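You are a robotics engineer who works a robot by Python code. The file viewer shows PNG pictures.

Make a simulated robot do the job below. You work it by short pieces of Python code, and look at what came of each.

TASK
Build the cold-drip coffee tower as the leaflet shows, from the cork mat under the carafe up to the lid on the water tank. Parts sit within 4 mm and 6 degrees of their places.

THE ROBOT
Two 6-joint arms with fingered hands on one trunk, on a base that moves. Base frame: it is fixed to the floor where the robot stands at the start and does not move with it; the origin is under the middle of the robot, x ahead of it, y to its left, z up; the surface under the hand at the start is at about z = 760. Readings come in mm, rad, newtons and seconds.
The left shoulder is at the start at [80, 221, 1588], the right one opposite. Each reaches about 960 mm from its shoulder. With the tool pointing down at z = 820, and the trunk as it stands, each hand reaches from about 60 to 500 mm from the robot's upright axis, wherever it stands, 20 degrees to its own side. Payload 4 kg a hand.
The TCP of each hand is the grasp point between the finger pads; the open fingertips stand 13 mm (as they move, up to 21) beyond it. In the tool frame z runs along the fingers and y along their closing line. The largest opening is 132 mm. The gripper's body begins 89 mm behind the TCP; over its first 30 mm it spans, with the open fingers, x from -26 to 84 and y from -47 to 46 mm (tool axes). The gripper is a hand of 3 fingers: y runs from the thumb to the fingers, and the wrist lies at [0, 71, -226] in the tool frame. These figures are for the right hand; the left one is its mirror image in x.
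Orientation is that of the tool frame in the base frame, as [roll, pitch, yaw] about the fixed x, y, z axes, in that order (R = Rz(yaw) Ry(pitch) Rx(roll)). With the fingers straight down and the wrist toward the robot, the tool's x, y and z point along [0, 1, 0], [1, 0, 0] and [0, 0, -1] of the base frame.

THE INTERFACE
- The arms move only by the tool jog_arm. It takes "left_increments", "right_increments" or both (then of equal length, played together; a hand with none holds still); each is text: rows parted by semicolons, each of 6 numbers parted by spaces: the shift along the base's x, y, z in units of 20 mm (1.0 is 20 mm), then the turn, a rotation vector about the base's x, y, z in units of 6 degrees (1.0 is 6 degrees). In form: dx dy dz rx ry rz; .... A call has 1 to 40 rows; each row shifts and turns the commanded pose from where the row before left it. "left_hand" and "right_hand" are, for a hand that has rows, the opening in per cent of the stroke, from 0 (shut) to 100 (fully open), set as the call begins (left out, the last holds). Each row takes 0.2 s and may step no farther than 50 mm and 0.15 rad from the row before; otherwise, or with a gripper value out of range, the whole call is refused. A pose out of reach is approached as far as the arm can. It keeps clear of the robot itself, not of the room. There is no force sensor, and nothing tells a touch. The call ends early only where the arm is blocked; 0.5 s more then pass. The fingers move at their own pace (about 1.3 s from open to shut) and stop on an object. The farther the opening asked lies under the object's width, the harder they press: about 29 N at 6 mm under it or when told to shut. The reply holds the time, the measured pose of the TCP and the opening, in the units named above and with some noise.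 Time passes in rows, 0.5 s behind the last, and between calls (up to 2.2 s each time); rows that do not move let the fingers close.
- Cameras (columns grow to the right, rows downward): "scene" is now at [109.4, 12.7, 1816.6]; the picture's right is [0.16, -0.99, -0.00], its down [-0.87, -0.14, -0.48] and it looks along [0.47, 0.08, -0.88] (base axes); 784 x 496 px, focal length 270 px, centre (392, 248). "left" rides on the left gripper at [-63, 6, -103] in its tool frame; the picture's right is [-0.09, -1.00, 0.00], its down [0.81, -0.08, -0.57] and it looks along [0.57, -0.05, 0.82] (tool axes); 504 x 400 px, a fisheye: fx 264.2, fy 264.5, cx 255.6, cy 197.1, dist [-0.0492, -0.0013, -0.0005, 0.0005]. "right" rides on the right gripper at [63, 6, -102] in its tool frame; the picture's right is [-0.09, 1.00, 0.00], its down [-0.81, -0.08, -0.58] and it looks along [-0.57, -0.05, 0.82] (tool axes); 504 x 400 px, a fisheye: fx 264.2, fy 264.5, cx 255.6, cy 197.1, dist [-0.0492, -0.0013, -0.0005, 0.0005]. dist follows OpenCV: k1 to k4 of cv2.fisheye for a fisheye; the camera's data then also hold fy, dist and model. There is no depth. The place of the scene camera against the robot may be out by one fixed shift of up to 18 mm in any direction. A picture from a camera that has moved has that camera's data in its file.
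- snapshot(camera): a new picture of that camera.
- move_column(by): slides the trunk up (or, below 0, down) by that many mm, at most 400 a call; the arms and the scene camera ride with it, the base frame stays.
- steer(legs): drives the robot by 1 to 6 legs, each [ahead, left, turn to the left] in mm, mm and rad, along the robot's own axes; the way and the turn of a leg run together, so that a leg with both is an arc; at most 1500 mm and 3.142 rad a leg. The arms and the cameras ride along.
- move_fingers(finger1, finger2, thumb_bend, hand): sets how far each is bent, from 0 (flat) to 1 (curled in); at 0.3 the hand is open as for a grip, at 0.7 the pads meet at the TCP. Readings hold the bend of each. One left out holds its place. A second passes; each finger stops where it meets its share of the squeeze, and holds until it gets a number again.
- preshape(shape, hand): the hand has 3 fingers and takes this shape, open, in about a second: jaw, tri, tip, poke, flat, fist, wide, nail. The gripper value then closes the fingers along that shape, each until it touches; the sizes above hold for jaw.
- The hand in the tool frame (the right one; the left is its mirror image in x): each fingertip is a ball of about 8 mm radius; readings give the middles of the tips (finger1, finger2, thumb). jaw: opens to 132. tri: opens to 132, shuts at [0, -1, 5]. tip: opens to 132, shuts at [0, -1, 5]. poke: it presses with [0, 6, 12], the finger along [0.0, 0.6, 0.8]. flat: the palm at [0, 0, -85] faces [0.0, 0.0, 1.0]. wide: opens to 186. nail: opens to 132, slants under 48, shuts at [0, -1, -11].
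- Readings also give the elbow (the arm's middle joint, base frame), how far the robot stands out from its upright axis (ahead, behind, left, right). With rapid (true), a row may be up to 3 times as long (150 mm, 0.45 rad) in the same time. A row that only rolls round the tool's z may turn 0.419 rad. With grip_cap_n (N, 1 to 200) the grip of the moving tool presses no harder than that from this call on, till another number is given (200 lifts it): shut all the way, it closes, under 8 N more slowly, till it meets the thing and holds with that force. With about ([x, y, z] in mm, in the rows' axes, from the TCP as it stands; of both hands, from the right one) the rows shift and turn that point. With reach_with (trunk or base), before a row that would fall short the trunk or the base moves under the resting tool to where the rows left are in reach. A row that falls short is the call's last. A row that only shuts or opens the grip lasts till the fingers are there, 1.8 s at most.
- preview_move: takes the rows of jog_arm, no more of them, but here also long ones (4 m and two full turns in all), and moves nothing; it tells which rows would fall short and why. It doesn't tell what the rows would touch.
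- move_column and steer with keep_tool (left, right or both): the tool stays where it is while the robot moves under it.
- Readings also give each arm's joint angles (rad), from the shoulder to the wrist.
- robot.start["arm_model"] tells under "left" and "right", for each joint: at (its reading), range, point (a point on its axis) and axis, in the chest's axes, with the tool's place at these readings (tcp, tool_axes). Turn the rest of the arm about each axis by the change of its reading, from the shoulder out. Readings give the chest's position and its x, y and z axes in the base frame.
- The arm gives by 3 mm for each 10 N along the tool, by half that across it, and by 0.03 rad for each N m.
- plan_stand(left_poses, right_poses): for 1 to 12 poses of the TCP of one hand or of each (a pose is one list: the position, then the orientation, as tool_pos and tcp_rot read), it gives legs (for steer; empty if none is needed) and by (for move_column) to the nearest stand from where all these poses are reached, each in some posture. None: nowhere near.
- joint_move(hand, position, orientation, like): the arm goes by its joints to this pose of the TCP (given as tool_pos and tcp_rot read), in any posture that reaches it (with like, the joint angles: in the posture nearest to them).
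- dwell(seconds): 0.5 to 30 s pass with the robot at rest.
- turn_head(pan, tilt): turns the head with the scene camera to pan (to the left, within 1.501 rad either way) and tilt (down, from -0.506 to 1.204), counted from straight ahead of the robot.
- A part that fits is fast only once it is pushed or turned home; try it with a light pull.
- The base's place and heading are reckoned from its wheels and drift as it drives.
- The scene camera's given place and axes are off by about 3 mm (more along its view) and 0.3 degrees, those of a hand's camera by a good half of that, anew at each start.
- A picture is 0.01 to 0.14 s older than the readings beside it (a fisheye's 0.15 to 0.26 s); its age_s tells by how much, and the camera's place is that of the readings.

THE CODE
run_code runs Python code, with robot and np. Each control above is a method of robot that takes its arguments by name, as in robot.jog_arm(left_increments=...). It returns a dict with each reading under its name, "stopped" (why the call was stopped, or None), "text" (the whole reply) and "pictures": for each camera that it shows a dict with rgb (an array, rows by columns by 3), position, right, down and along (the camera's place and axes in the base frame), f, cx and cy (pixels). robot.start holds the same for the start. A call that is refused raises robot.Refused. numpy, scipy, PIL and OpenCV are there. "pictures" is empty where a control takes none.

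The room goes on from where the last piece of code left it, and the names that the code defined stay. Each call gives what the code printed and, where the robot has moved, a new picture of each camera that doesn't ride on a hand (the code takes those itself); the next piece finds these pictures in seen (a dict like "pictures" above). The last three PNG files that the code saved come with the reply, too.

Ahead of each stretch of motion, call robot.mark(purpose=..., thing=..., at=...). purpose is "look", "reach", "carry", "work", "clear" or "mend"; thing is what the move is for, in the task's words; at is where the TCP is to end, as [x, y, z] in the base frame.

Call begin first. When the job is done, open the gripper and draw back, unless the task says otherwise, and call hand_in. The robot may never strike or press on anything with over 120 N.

Request:
begin()

```text
The code runs in /workdir/runs/start0.
time: 0.0
left_tool_pos: [600.1, 221.4, 968.9]
left_tcp_rot: [-3.141, 0.001, 1.571]
left_width: 131.7
left_shape: jaw
left_bend: [0.3, 0.3, 0.3]
left_fingertips: [[-12.5, 74.2, 4.7], [11.9, 74.1, 4.8], [0.2, -74.7, 4.3]]
left_joint angles: [0.0, 0.681, 0.0, 0.637, 0.0, -2.012, 0.0]
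left_elbow: [345.7, 223.5, 1317.2]
right_tool_pos: [566.2, -48.8, 971.2]
right_tcp_rot: [-3.141, 0.001, 1.571]
right_width: 132.0
right_shape: jaw
right_bend: [0.3, 0.3, 0.3]
right_fingertips: [[11.5, 73.8, 5.2], [-11.9, 74.1, 5.7], [0.1, -75.0, 4.0]]
right_joint angles: [-0.3, 0.634, 0.0, 0.723, 0.211, -2.021, 0.326]
right_elbow: [320.5, -146.2, 1307.7]
trunk travel left (down, up): [-840.0, 0.0]
robot x, y, heading: [-0.8, -0.8, 0.003]
stands out: [726.0, 290.0, 293.0, 310.0]
chest position: [5.9, 0.0, 1587.0]
chest axes: [[1.0, 0.0, -0.0035], [0.0, 1.0, -0.0005], [0.0035, 0.0005, 1.0]]
head pan, tilt: [0.161, 1.068]
at 0 s; pictures: scene
```

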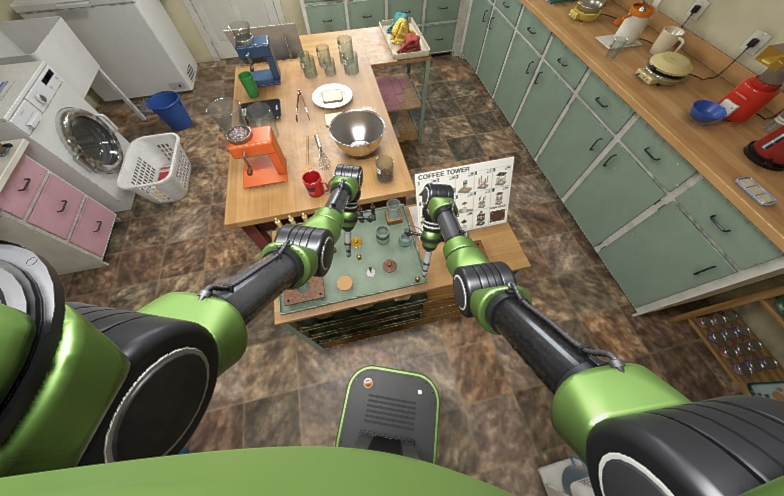

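```python
from PIL import Image
import cv2, json
print(robot.start.keys())
print(robot.start['arm_model'])
def save(name,p,s=2,box=None):
    im=Image.fromarray(p['rgb'])
    if box: im=im.crop(box)
    im=im.resize((int(im.width*s),int(im.height*s)),Image.LANCZOS); im.save(name)
S=robot.snapshot(camera='scene'); print(S.keys()); print(S['text'])
ps=S['pictures']['scene']
print({k:v for k,v in ps.items() if k!='rgb'})
pl=robot.snapshot(camera='left')['pictures']['left']
pr=robot.snapshot(camera='right')['pictures']['right']
print({k:v for k,v in pl.items() if k!='rgb'})
print({k:v for k,v in pr.items() if k!='rgb'})
save('s.png',ps,5,(260,140,540,340)); save('l.png',pl,2.5); save('r.png',pr,2.5)
```

```text
dict_keys(['stopped', 'text', 'time', 'left_tool_pos', 'left_tcp_rot', 'left_width', 'left_shape', 'left_bend', 'left_fingertips', 'left_joint angles', 'left_elbow', 'right_tool_pos', 'right_tcp_rot', 'right_width', 'right_shape', 'right_bend', 'right_fingertips', 'right_joint angles', 'right_elbow', 'trunk travel left (down, up)', 'robot x, y, heading', 'stands out', 'chest position', 'chest axes', 'head pan, tilt', 'pictures', 'arm_model'])
{'left': {'at': [-0.00017, 0.68085, 0.0, 0.63617, -0.00017, -2.01306, 0.0], 'range': [[-1.8675, 1.8675], [-1.15192, 2.16421], [0.0, 0.0], [0.03491, 2.56563], [-2.86234, 2.86234], [-2.00713, 2.00713], [-3.00197, 3.00197]], 'point': [[74.1, 220.0, 104.1], [74.5, 220.1, 0.5], [145.6, 220.1, -86.7], [340.9, 220.2, -266.1], [437.6, 220.2, -329.9], [662.9, 220.2, -387.5], [618.2, 220.2, -441.4]], 'axis': [[-0.0035, -0.0005, 1.0], [-0.0001, -1.0, -0.0005], [0.0, 0.0, 0.0], [-0.0001, -1.0, -0.0005], [-0.9689, 0.0, 0.2476], [-0.0002, -1.0, -0.0007], [0.6385, -0.0006, 0.7696]], 'slides': [False, False, False, False, False, False, False],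 'tcp': [593.5, 220.4, -613.5], 'tool_axes': [[0.0001, 1.0, 0.0007], [1.0, -0.0001, 0.0056], [0.0056, 0.0007, -1.0]]}, 'right': {'at': [-0.29985, 0.63408, 0.0, 0.72187, 0.21188, -2.02109, 0.32673], 'range': [[-1.8675, 1.8675], [-1.15192, 2.16421], [0.0, 0.0], [0.03491, 2.56563], [-2.86234, 2.86234], [-2.00713, 2.00713], [-3.00197, 3.00197]], 'point': [[74.1, -221.6, 103.9], [74.5, -221.6, 0.3], [138.5, -201.9, -90.1], [316.9, -146.8, -278.4], [411.6, -117.6, -338.5], [628.8, -50.4, -387.2], [584.1, -50.4, -441.1]], 'axis': [[0.0035, 0.0005, -1.0], [0.2954, -0.9554, 0.0006], [0.0, 0.0, 0.0], [0.2954, -0.9554, 0.0006], [0.9342, 0.2888, -0.2097], [0.2467, -0.9471, -0.2051], [-0.6387, 0.0003, -0.7694]], 'slides': [False, False, False, False, False, False, False], 'tcp': [559.3, -50.3, -613.2], 'tool_axes': [[0.0002, 1.0, 0.0002], [1.0, -0.0002, 0.0053], [0.0053, 0.0002, -1.0]]}}
dict_keys(['stopped', 'text', 'taken', 'pictures'])
taken
{'position': array([ 109.4,   12.7, 1816.6]), 'right': array([ 1.604e-01, -9.871e-01, -1.000e-04]), 'down': array([-0.8663, -0.1407, -0.4794]), 'along': array([ 0.4731,  0.077 , -0.8776]), 'f': 270.3, 'cx': 392.0, 'cy': 248.0, 'age_s': 0.032}
{'position': array([ 606.8,  158.1, 1071.4]), 'right': array([-0.9958, -0.0919,  0.0017]), 'down': array([-0.0743,  0.8152,  0.5743]), 'along': array([-0.0542,  0.5719, -0.8186]), 'f': 264.2, 'cx': 255.6, 'cy': 197.1, 'fy': 264.5, 'dist': array([-0.0492, -0.0013, -0.0005,  0.0005]), 'model': 'fisheye', 'age_s': 0.257}
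{'position': array([ 571.8,   13.7, 1072.5]), 'right': array([ 0.9956, -0.0938, -0.001 ]), 'down': array([-0.0761, -0.814 ,  0.576 ]), 'along': array([-0.0549, -0.5733, -0.8175]), 'f': 264.2, 'cx': 255.6, 'cy': 197.1, 'fy': 264.5, 'dist': array([-0.0492, -0.0013, -0.0005,  0.0005]), 'model': 'fisheye', 'age_s': 0.242}
at 0 s; pictures: s.png, l.png, r.png
```

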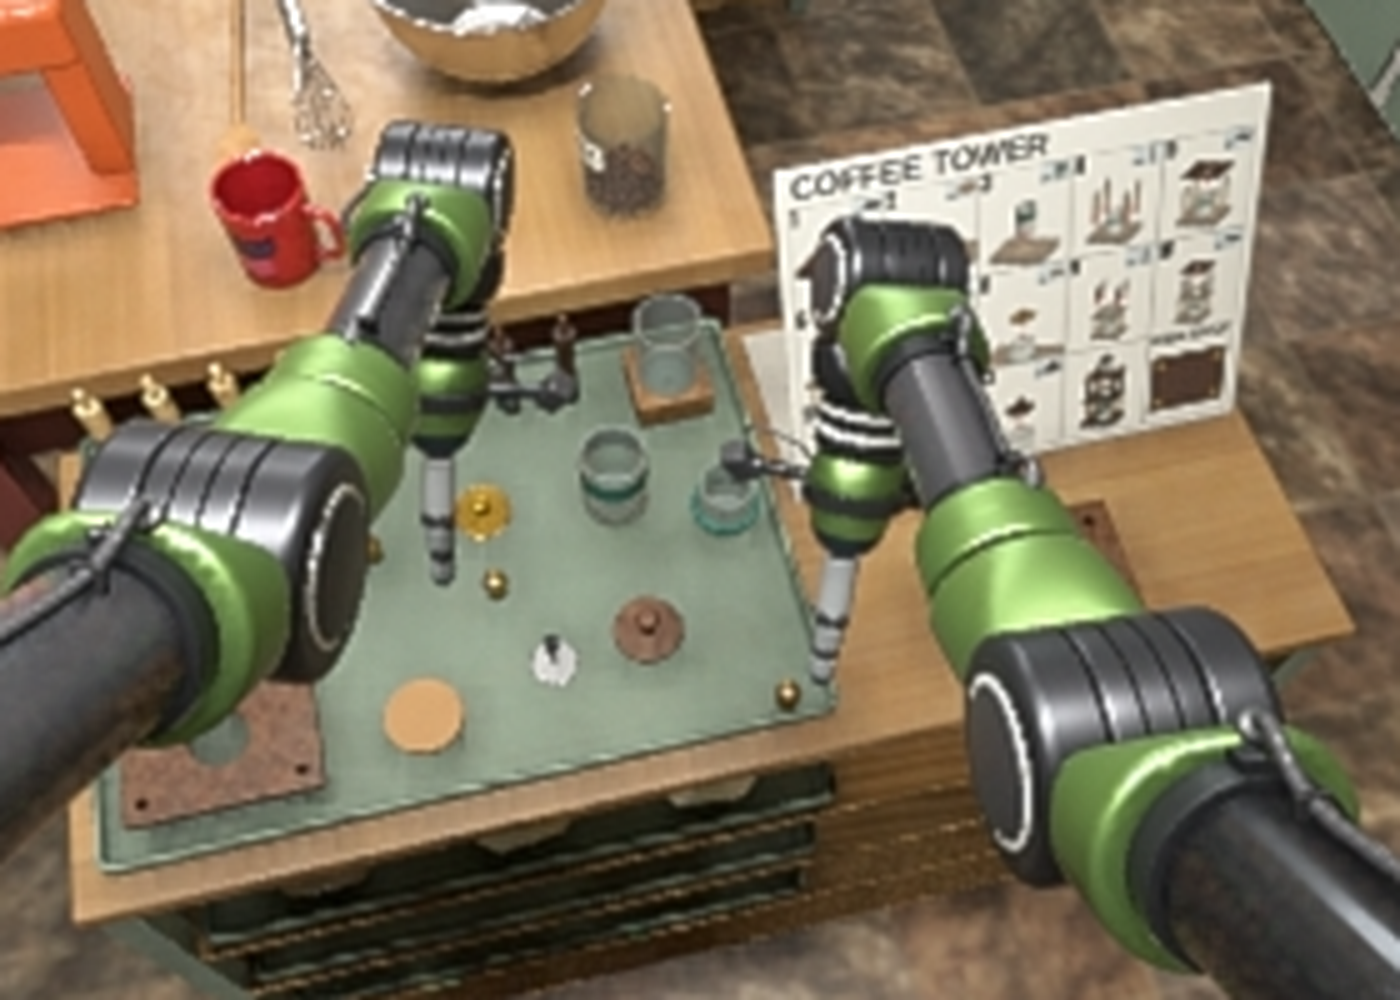

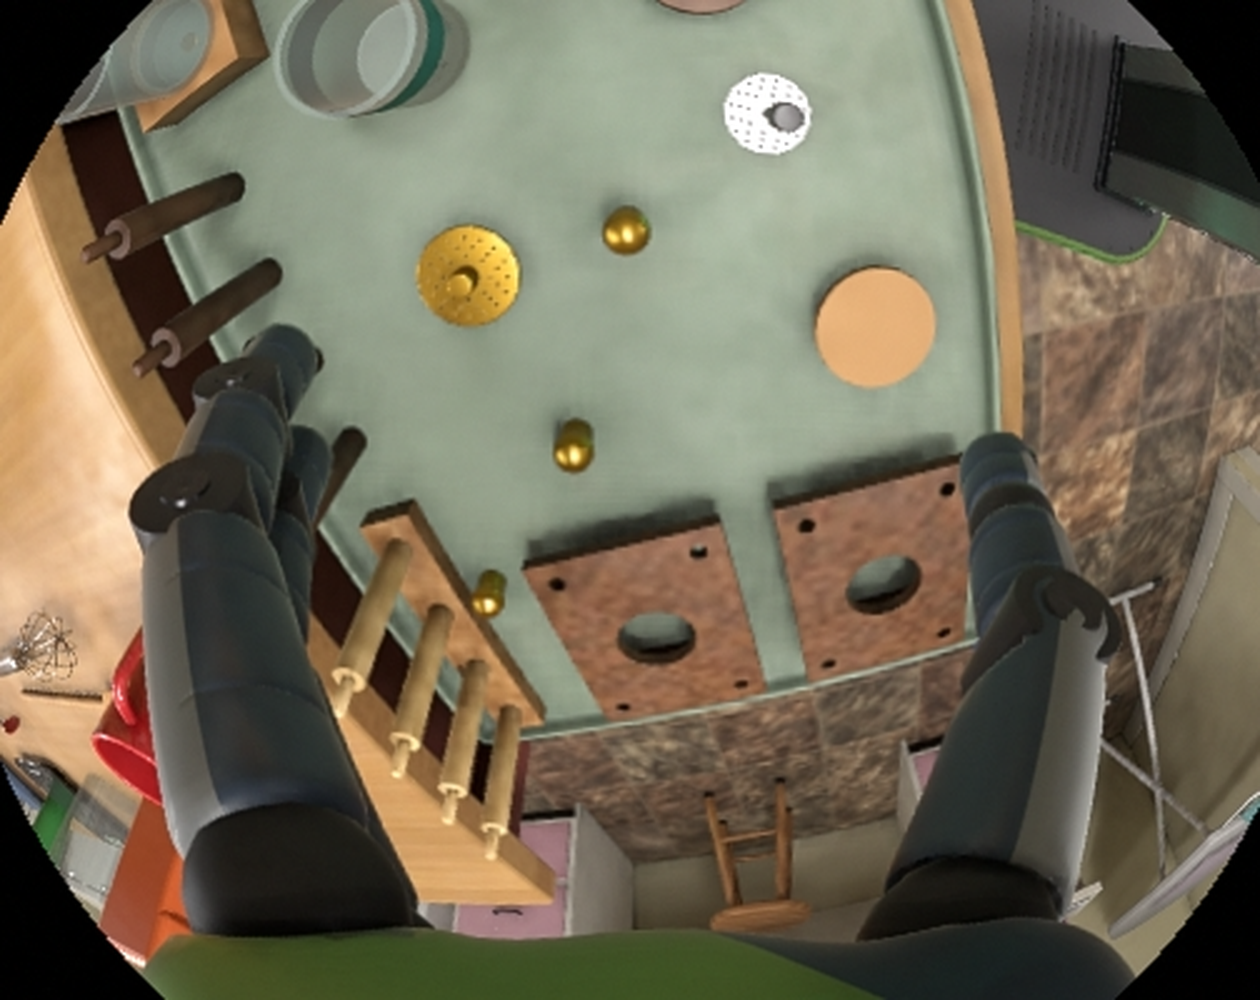

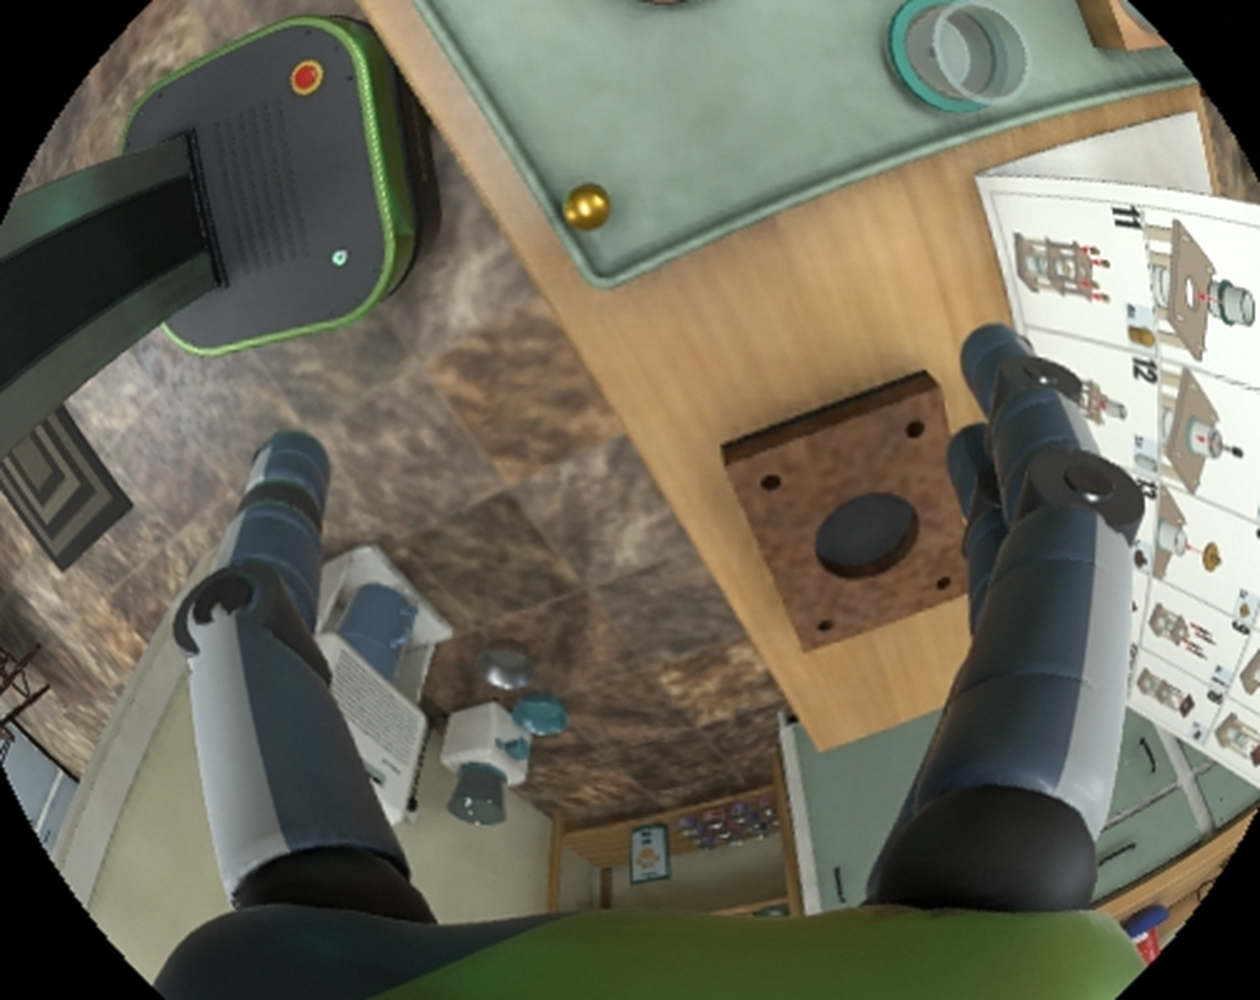

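```python
from scipy.spatial.transform import Rotation as Rot
from scipy.optimize import least_squares
def camR(p):
    R=np.stack([p['right'],p['down'],p['along']],1).astype(float)
    u,s,vt=np.linalg.svd(R); return u@vt
def proj(p,X):
    X=np.asarray(X,float); Y=(X-p['position'])@camR(p)
    if 'dist' in p and p.get('model')=='fisheye':
        r=np.hypot(Y[...,0],Y[...,1]); th=np.arctan2(r,Y[...,2]); k=p['dist']
        td=th*(1+k[0]*th**2+k[1]*th**4+k[2]*th**6+k[3]*th**8); s=td/np.maximum(r,1e-9)
        return np.stack([p['cx']+p['f']*Y[...,0]*s,p['cy']+p['fy']*Y[...,1]*s],-1)
    z=np.where(Y[...,2]>1e-3,Y[...,2],1e-3)
    return np.stack([p['cx']+p['f']*Y[...,0]/z,p['cy']+p['f']*Y[...,1]/z],-1)
def ray(p,uv):
    uv=np.asarray(uv,float)
    if p.get('model')=='fisheye':
        x=(uv[...,0]-p['cx'])/p['f']; y=(uv[...,1]-p['cy'])/p['fy']; td=np.hypot(x,y); th=td.copy(); k=p['dist']
        for i in range(12): th=td/(1+k[0]*th**2+k[1]*th**4+k[2]*th**6+k[3]*th**8)
        s=np.sin(th)/np.maximum(td,1e-9); d=np.stack([x*s,y*s,np.cos(th)],-1)
    else:
        d=np.stack([(uv[...,0]-p['cx'])/p['f'],(uv[...,1]-p['cy'])/p['f'],np.ones(uv.shape[:-1])],-1); d/=np.linalg.norm(d,axis=-1,keepdims=True)
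    return d@camR(p).T
def onz(p,uv,z):
    d=ray(p,uv); t=(z-p['position'][2])/d[...,2]; return p['position']+d*t[...,None]
def tri(obs):
    A=np.zeros((3,3));b=np.zeros(3)
    for p,uv in obs:
        d=ray(p,uv);M=np.eye(3)-np.outer(d,d);A+=M;b+=M@p['position']
    X=np.linalg.solve(A,b); return X,[np.round(proj(p,X)-uv,1) for p,uv in obs]
def snap(cam,n=4):
    ps=[robot.snapshot(camera=cam)['pictures'][cam] for i in range(n)]
    p=dict(ps[-1]); p['rgb']=np.mean([q['rgb'] for q in ps],0).round().astype(np.uint8)
    for k in ['position','right','down','along']: p[k]=np.mean([q[k] for q in ps],0)
    return p
def warp(p,O,ex,ey,w,h,s):
    u,v=np.meshgrid(np.arange(int(w*s))/s,np.arange(int(h*s))/s)
    X=np.asarray(O,float)+u[...,None]*np.asarray(ex,float)+v[...,None]*np.asarray(ey,float)
    m=proj(p,X).astype(np.float32)
    return cv2.remap(p['rgb'],m[...,0],m[...,1],cv2.INTER_CUBIC)
def ortho(p,z,x0,x1,y0,y1,s=2,grid=50,name=None):
    im=warp(p,[x1,y1,z],[0,-1,0],[-1,0,0],y1-y0,x1-x0,s).copy()
    if grid:
        ov=im.copy()
        for x in np.arange(np.ceil(x0/grid)*grid,x1+1,grid):
            v=int(round((x1-x)*s)); cv2.line(ov,(0,v),(im.shape[1],v),(0,0,255),1); cv2.putText(im,str(int(x)),(2,v-3),0,0.5,(255,0,0),1);cv2.putText(ov,str(int(x)),(2,v-3),0,0.5,(255,0,0),1)
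        for y in np.arange(np.ceil(y0/grid)*grid,y1+1,grid):
            u=int(round((y1-y)*s)); cv2.line(ov,(u,0),(u,im.shape[0]),(0,0,255),1); cv2.putText(im,str(int(y)),(u+2,14),0,0.5,(255,0,0),1);cv2.putText(ov,str(int(y)),(u+2,14),0,0.5,(255,0,0),1)
        im=cv2.addWeighted(im,0.7,ov,0.3,0)
    if name: Image.fromarray(im).save(name)
    return im
a=[robot.snapshot(camera='left')['pictures']['left'] for i in range(3)]
print([q['position'] for q in a], np.std(a[0]['rgb'].astype(float)-a[1]['rgb']))
ps0=snap('scene',8); pl0=snap('left',8); pr0=snap('right',8)
ortho(ps0,760,350,950,-400,550,1.5,name='s.png');ortho(pl0,760,350,950,-100,550,2,name='l.png');ortho(pr0,760,350,950,-450,200,2,name='r.png');
```

```text
[array([ 606.8,  158.1, 1071.4]), array([ 606.8,  158.1, 1071.4]), array([ 606.8,  158.1, 1071.4])] 3.0014635355733468
at 0 s; pictures: s.png, l.png, r.png
```

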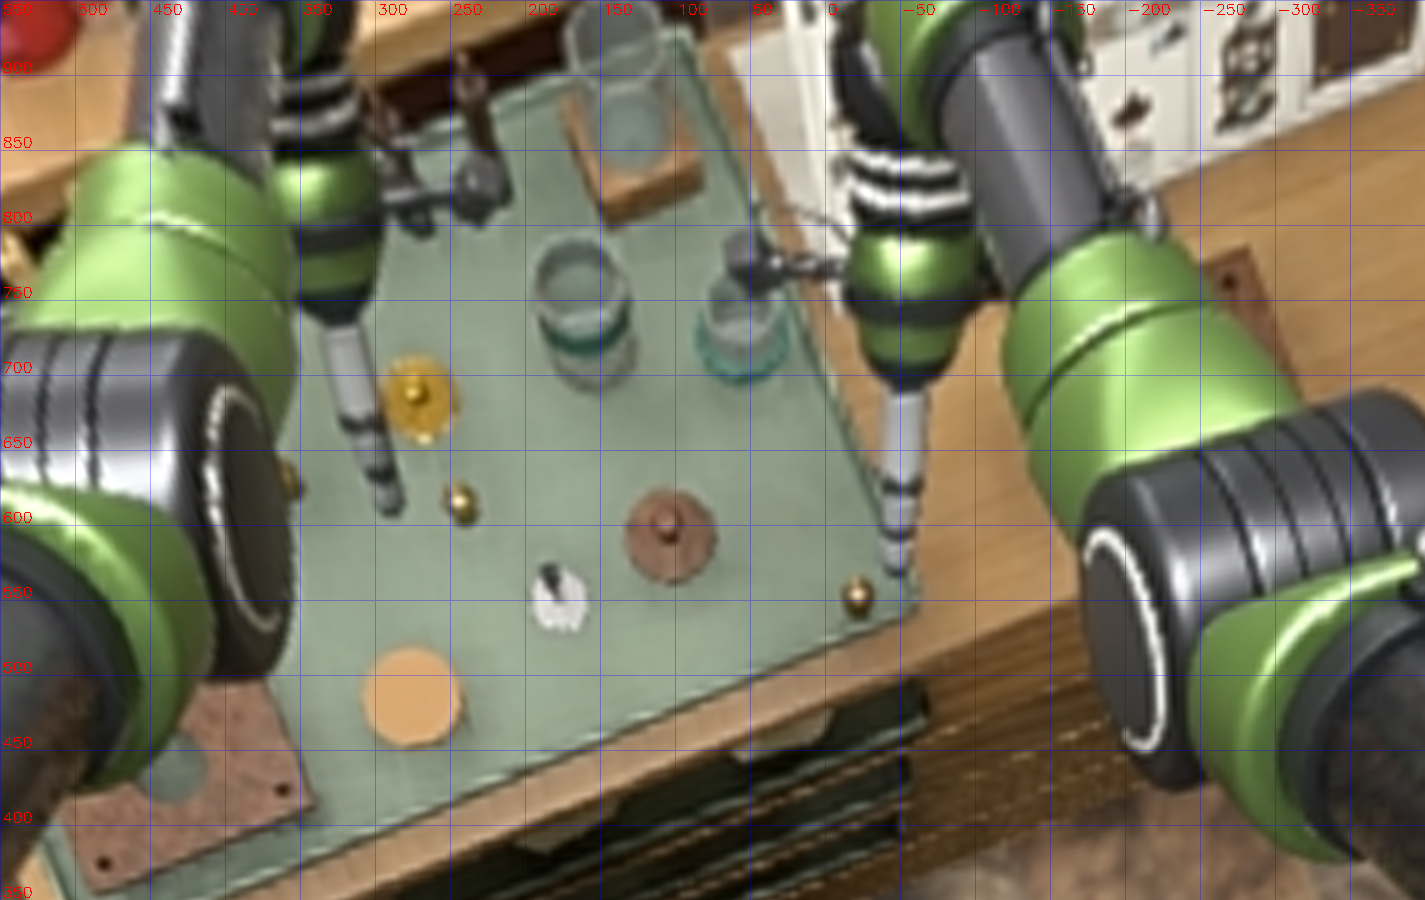

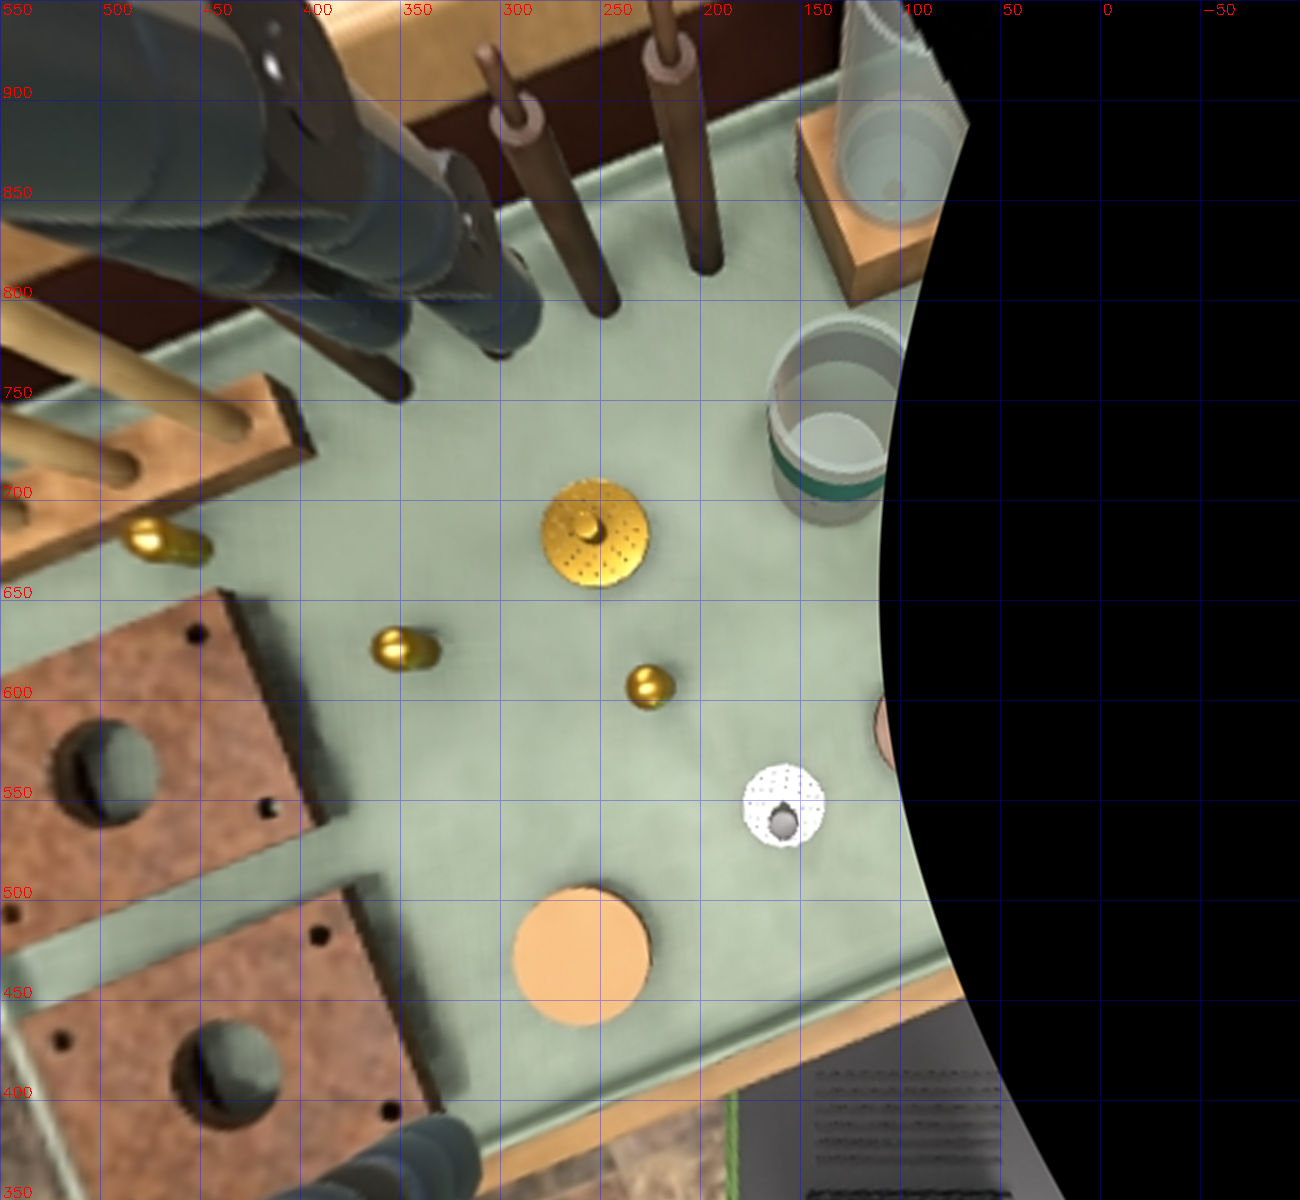

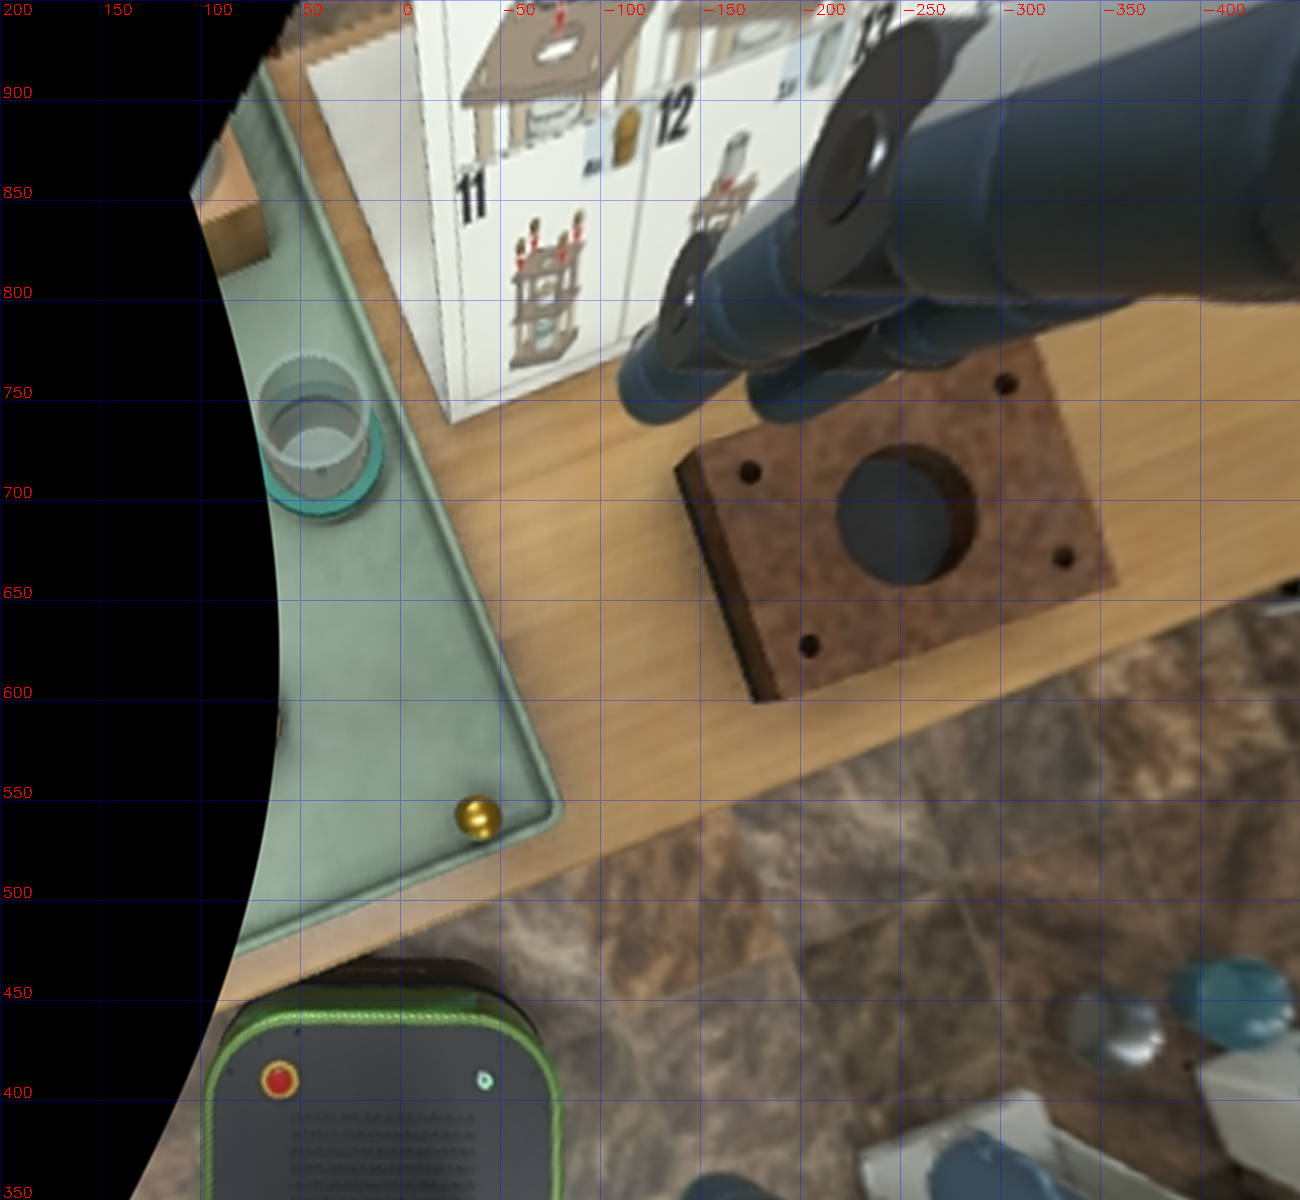

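```python
off=np.array([-6,-19,0.])
psc=dict(ps0); psc['position']=ps0['position']+off
BL=onz(pr0,proj(pr0,[739,-26,760]),760); BR=onz(psc,[507,222.4],760); print(BL,BR)
ex=(BR-BL);W=np.linalg.norm(ex);ex/=W; n=np.array([-ex[1],ex[0],0])
def f(q):
    t,H=q; up=np.cos(t)*np.array([0,0,1])+np.sin(t)*n
    return np.r_[proj(psc,BL+H*up)-[415,174],proj(psc,BR+H*up)-[514.2,156.6]]
r=least_squares(f,[0.3,280]); print(W,r.x,r.fun,ex,n)
t,H=r.x; up=np.cos(t)*np.array([0,0,1])+np.sin(t)*n
LO=BL+H*up; Lex=ex; Ley=-up; LW,LH=W,H
Image.fromarray(warp(psc,LO-10*ex+10*up,ex,-up,W+20,H+20,3)).save('s.png')
Image.fromarray(warp(pr0,LO-10*ex+10*up,ex,-up,W+20,H+20,3)).save('r.png')
save('f.png',ps0,2)
```

```text
[739. -26. 760.] [ 894.85464741 -424.77857902  760.        ]
428.1530406339845 [  0.54909291 298.25107143] [-0.69410218 -0.55937078  0.34595378  0.65259314] [ 0.36401621 -0.93139261  0.        ] [0.93139261 0.36401621 0.        ]
at 0 s; pictures: s.png, r.png, f.png
```

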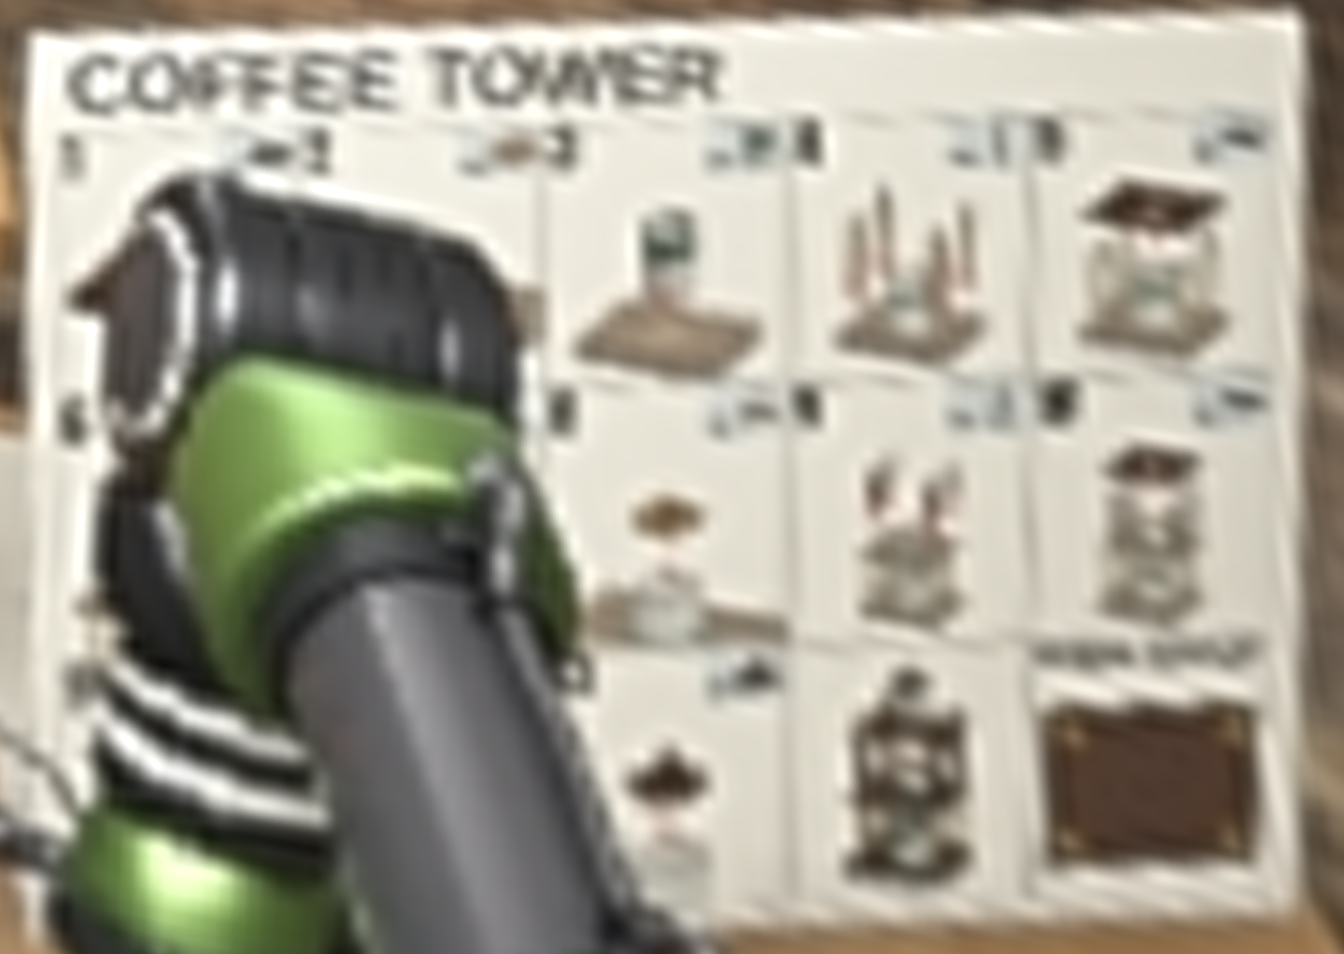

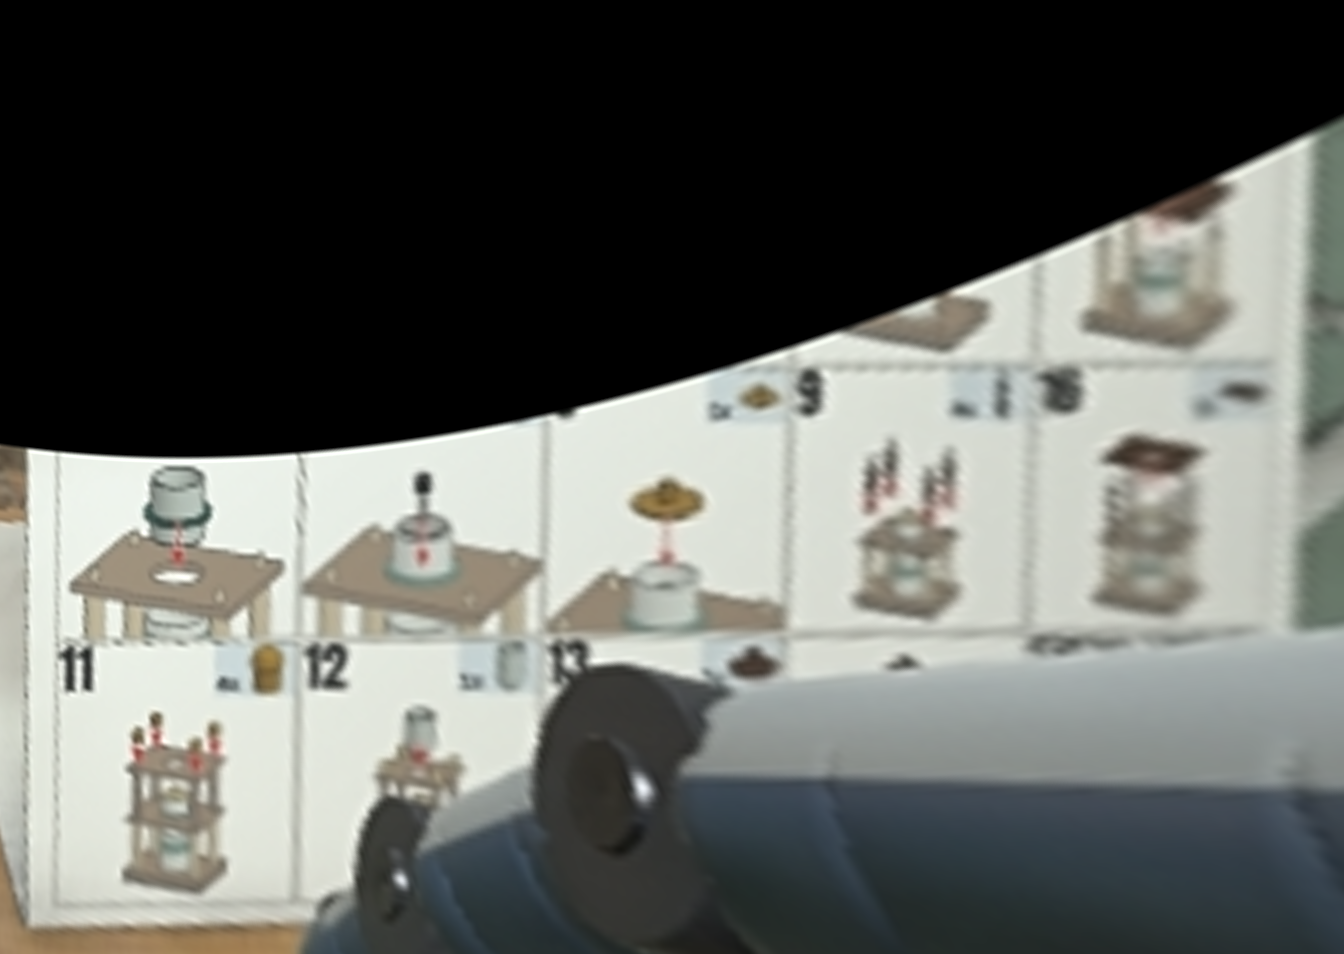

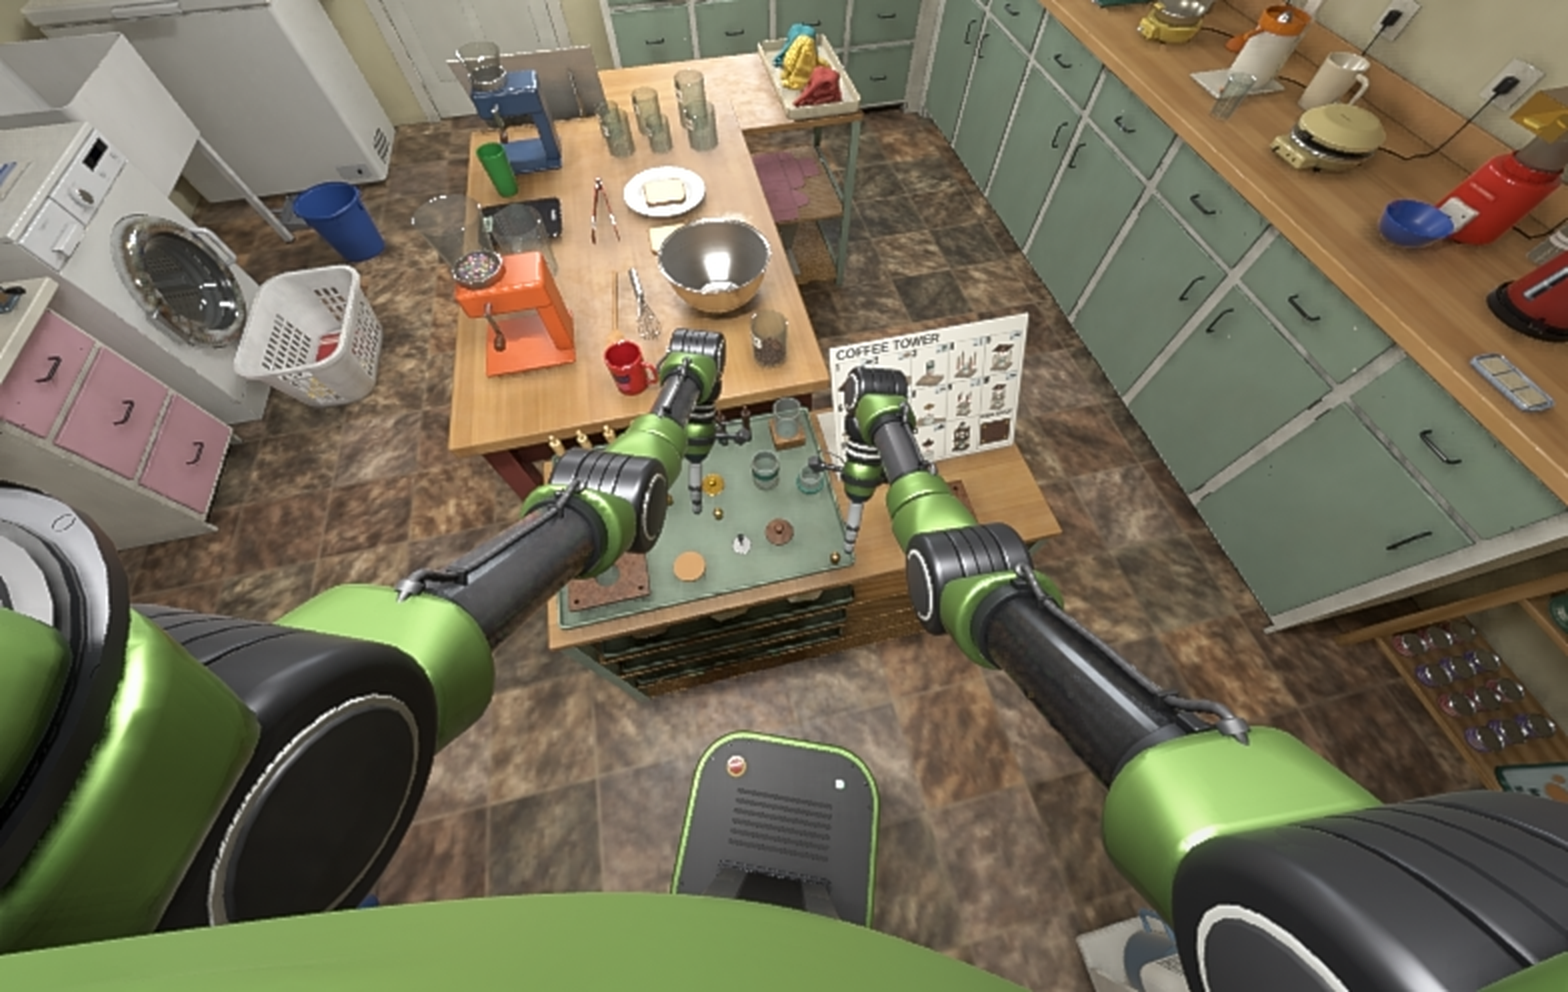

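```python
AM=robot.start['arm_model']
JI=[0,1,3,4,5,6]
def rotm(ax,th):
    ax=np.asarray(ax,float);ax=ax/np.linalg.norm(ax);K=np.array([[0,-ax[2],ax[1]],[ax[2],0,-ax[0]],[-ax[1],ax[0],0]])
    return np.eye(3)+np.sin(th)*K+(1-np.cos(th))*K@K
def orth(R):
    u,s,vt=np.linalg.svd(np.asarray(R,float));return u@vt
_M={h:dict(at=np.array(AM[h]['at'])[JI],pt=np.array(AM[h]['point'])[JI],ax=np.array([np.array(AM[h]['axis'][i])/np.linalg.norm(AM[h]['axis'][i]) for i in JI]),rng=np.array(AM[h]['range'])[JI],tcp=np.array(AM[h]['tcp']),R=orth(np.array(AM[h]['tool_axes']).T)) for h in AM}
def fk(h,q,full=False):
    m=_M[h];R=np.eye(3);t=np.zeros(3);P=[];A=[]
    for i in range(6):
        P.append(R@m['pt'][i]+t);A.append(R@m['ax'][i])
        Ri=rotm(m['ax'][i],q[i]-m['at'][i]);t=t+R@(m['pt'][i]-Ri@m['pt'][i]);R=R@Ri
    p=R@m['tcp']+t;Rt=R@m['R']
    return (p,Rt,np.array(P),np.array(A)) if full else (p,Rt)
def ik(h,p,R,q0,it=40):
    q=np.array(q0,float)
    for k in range(it):
        pc,Rc,P,A=fk(h,q,True)
        e=np.r_[(p-pc)/300,Rot.from_matrix(R@Rc.T).as_rotvec()]
        if np.linalg.norm(e)<2e-4: return q,True
        J=np.vstack([np.cross(A,pc-P).T/300,A.T])
        dq=np.linalg.solve(J.T@J+1e-4*np.eye(6),J.T@e); m=np.abs(dq).max()
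        q+=dq*min(1,0.4/m)
    return q,False
def margin(h,q):
    r=_M[h]['rng'];return np.minimum(q-r[:,0],r[:,1]-q)
def Rz(a): return rotm([0,0,1],a)
def RPY(r): return Rot.from_euler('xyz',r).as_matrix()
st=robot.start
for h in ['left','right']:
    p,R=fk(h,np.array(st[h+'_joint angles'])[JI]);C=np.array(st['chest axes']).T
    print(C@p+st['chest position'],st[h+'_tool_pos'])
# robot base
print(tri([(psc,np.array([736,766])/2),(pr0,np.array([306,77])/2.5)]))
print(tri([(psc,np.array([839,784])/2),(pr0,np.array([340,257])/2.5)]))
print(onz(psc,np.array([[780,738],[880,800],[690,780]])/2,200))
TH=np.arctan2(n[1],n[0]);print(np.degrees(TH))
def T2(X): return np.asarray(X,float)@Rz(TH)
print('table front',T2(onz(psc,np.array([[550,648],[1060,532]])/2,760)))
print('cabinet foot',T2(onz(psc,np.array([[645,695],[915,635]])/2,0)))
print('rear table', T2(onz(psc,np.array([[448,452],[828,382]])/2,760)),T2(onz(psc,np.array([[448,452],[828,382]])/2,900)))
```

```text
[597.87347409 220.14100373 971.52484611] [600.1, 221.4, 968.9]
[563.41997159 -50.5626132  972.09564957] [566.2, -48.8, 971.2]
(array([141.03140067, 131.69785427, 238.01550974]), [array([-0.9, -0.3]), array([0.1, 1.2])])
(array([ 141.7967666 , -140.15214091,  237.39743079]), [array([-0.6,  0. ]), array([0.3, 0.8])])
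[[ 227.97420362   25.23451025  200.        ]
 [ 123.81010804 -256.30985894  200.        ]
 [  89.31680562  243.75633692  200.        ]]
21.34705116325236
table front [[ 426.23198136  347.36362968  760.        ]
 [ 447.59298253 -725.85711779  760.        ]]
cabinet foot [[ 450.45304247  333.42451813    0.        ]
 [ 451.93952095 -569.96168393    0.        ]]
rear table [[ 937.00564478  576.64866938  760.        ]
 [ 954.7009441  -341.43536645  760.        ]] [[ 825.30867988  494.47774314  900.        ]
 [ 840.65934367 -301.95972349  900.        ]]
at 0 s; pictures: none, as the robot has not moved
```

```python
print(T2(tri([(psc,np.array([448,450])/2),(pl0,np.array([556,880])/2.5)])[0]),tri([(psc,np.array([448,450])/2),(pl0,np.array([556,880])/2.5)])[1])
def Rdown(psi):  # psi: heading of tool y
    y=np.array([np.cos(psi),np.sin(psi),0]);z=np.array([0,0,-1.]);return np.stack([np.cross(y,z),y,z],1)
def iks(h,p,R):
    # all wrist branches, elbow-positive
    out=[]
    sh=_M[h]['pt'][1]; W=p+R@np.array([0,71,-226.]); az=np.arctan2(W[1]-sh[1],W[0]-sh[0]); q1=az*(1 if h=='left' else -1)
    for s in [(0,-1.5,0),(0,-1.5,2),(0,-1.5,-2),(2.5,1.2,0),(-2.5,1.2,0),(1.2,-1,2.5),(-1.2,-1,-2.5)]:
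        q,ok=ik(h,p,R,[q1,0.6,1.2,*s],25)
        if not ok: continue
        q=(q+np.pi)%(2*np.pi)-np.pi
        if not any(np.abs(q-o).max()<0.05 for o in out): out.append(q)
    return out
targets={'base':(551,-473,790),'post1':(551,-473,880),'cork':(534,69,775),'plA':(543,249,780),'plB':(703,246,780),'lp1':(845,134,870),'lp4':(845,314,870),'dp1':(837,-116,840),'dp4':(837,52,840),'tank':(835,-213,850),'car':(717,-135,820),'fin3':(797,179,780),'fin4':(491,-232,780),'top':(551,-473,1020),'lid':(551,-473,1120)}
def table(h,sa,sb,cz,hd=0):
    print(h,sa,sb,cz,hd,' psi -180..165 step 15')
    for k,v in targets.items():
        p=(np.array(v,float)-[sa+6,sb,cz])@Rz(hd); s=''
        for psi in range(-180,180,15):
            sols=iks(h,p,Rdown(np.radians(psi)-hd)); m=[(margin(h,q).min(),q) for q in sols if q[4]<0]
            b=max([x[0] for x in m],default=-1)
            s+=('.' if b<0 else str(min(9,int(b*10))))+('|' if psi%90==75 else '')
        print('%6s'%k,s)
import time;t0=time.time()
table('left',130,-250,1250);table('right',130,-250,1250);print(time.time()-t0)
```

```text
[889.64448966 539.4726427  823.38015722] [array([0.1, 0.4]), array([-0.6,  0.3])]
left 130 -250 1250 0  psi -180..165 step 15
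  base 4310..|......|..0134|520025|
 post1 210...|......|...012|32..23|
  cork 1.1232|1.....|......|..0233|
   plA 430.24|320...|......|...013|
   plB 41.145|4210..|......|.01245|
   lp1 1.1454|210...|.....0|013453|
   lp4 41.147|5.....|......|....67|
   dp1 025432|10....|....01|23452.|
   dp4 ..2543|210...|.....0|123452|
  tank 145431|00....|...012|34531.|
   car 034310|......|......|12341.|
  fin3 2.0365|43100.|....10|123465|
  fin4 3310..|......|.....1|3330.2|
   top 0.....|......|.....0|01..10|
   lid ......|......|......|......|
right 130 -250 1250 0  psi -180..165 step 15
  base .12320|......|......|.02321|
 post1 .011..|......|......|...110|
  cork 5641.1|465421|1.....|..1234|
   plA ......|......|......|......|
   plB ......|......|......|......|
   lp1 ......|......|......|......|
   lp4 ......|......|......|......|
   dp1 41.146|4.....|......|....46|
   dp4 ......|......|......|......|
  tank 200255|432...|......|.23455|
   car 42.035|4310..|......|.01235|
  fin3 ......|......|......|......|
  fin4 330.23|320...|......|....12|
   top ......|......|......|......|
   lid ......|......|......|......|
16.555843591690063
at 0 s; pictures: none, as the robot has not moved
```

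```python
for cz in (1370,1470,1570):
    table('left',130,-250,cz);table('right',130,-250,cz)
```

```text
left 130 -250 1370 0  psi -180..165 step 15
  base 754321|00..00|123457|630036|
 post1 5321..|......|..1235|530035|
  cork 2.1565|320...|......|013566|
   plA 741.36|65310.|......|.01246|
   plB 52.258|654321|.....1|234578|
   lp1 1.2576|54....|......|.45675|
   lp4 42.33.|......|......|......|
   dp1 036765|4.....|.....4|567630|
   dp4 003676|54....|......|456763|
  tank 258653|......|.....3|67851.|
   car 147542|10....|....02|35652.|
  fin3 3.1587|62....|......|..4687|
  fin4 66421.|......|...124|664003|
   top 21....|......|...012|31..23|
   lid 0.....|......|.....0|11..11|
right 130 -250 1370 0  psi -180..165 step 15
  base .25553|10....|.....0|135552|
 post1 .13321|......|......|.12331|
  cork 6762.2|6763..|......|.....3|
   plA ......|......|......|......|
   plB ......|......|......|......|
   lp1 ......|......|......|......|
   lp4 ......|......|......|......|
   dp1 .2.2..|......|......|......|
   dp4 ......|......|......|......|
  tank 300376|4.....|......|...467|
   car 62.147|75432.|......|.34567|
  fin3 ......|......|......|......|
  fin4 641.36|64310.|......|..0245|
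   top .000..|......|......|...000|
   lid ......|......|......|......|
left 130 -250 1470 0  psi -180..165 step 15
  base 763...|......|...367|851158|
 post1 764321|1....1|123467|730037|
  cork 4.2697|64310.|....01|245797|
   plA 951048|975432|100001|123568|
   plB 73.377|5.....|......|...257|
   lp1 2.364.|......|......|....46|
   lp4 ......|......|......|......|
   dp1 1553..|......|......|..3550|
   dp4 00553.|......|......|...355|
  tank 35....|......|......|..252.|
   car 158865|3322..|.22234|67973.|
  fin3 ......|......|......|......|
  fin4 886532|10....|002346|895105|
   top 4310..|......|..0134|52.025|
   lid 21....|......|...012|31..23|
right 130 -250 1470 0  psi -180..165 step 15
  base .37975|3210..|...012|357973|
 post1 .25653|10....|.....0|135652|
  cork ......|......|......|......|
   plA ......|......|......|......|
   plB ......|......|......|......|
   lp1 ......|......|......|......|
   lp4 ......|......|......|......|
   dp1 ......|......|......|......|
   dp4 ......|......|......|......|
  tank ......|......|......|......|
   car 74.266|4.....|......|....35|
  fin3 ......|......|......|......|
  fin4 961048|875321|0....0|023468|
   top .12210|......|......|.01221|
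   lid .000..|......|......|...000|
left 130 -250 1570 0  psi -180..165 step 15
  base ......|......|......|......|
 post1 65....|......|....56|851158|
  cork 6.4999|875443|333344|568999|
   plA 883178|7653..|......|...467|
   plB ......|......|......|......|
   lp1 ......|......|......|......|
   lp4 ......|......|......|......|
   dp1 ......|......|......|......|
   dp4 ......|......|......|......|
  tank ......|......|......|......|
   car 3764..|......|......|.35650|
  fin3 ......|......|......|......|
  fin4 999765|433333|345678|998217|
   top 653210|......|012356|630036|
   lid 4310..|......|..0134|52.025|
right 130 -250 1570 0  psi -180..165 step 15
  base .59997|654322|222345|689994|
 post1 .37975|4210..|...012|457973|
  cork ......|......|......|......|
   plA ......|......|......|......|
   plB ......|......|......|......|
   lp1 ......|......|......|......|
   lp4 ......|......|......|......|
   dp1 ......|......|......|......|
   dp4 ......|......|......|......|
  tank ......|......|......|......|
   car ......|......|......|......|
  fin3 ......|......|......|......|
  fin4 983069|998654|444444|456789|
   top .24542|1.....|......|124542|
   lid .12210|......|......|.01221|
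at 0 s; pictures: none, as the robot has not moved
```

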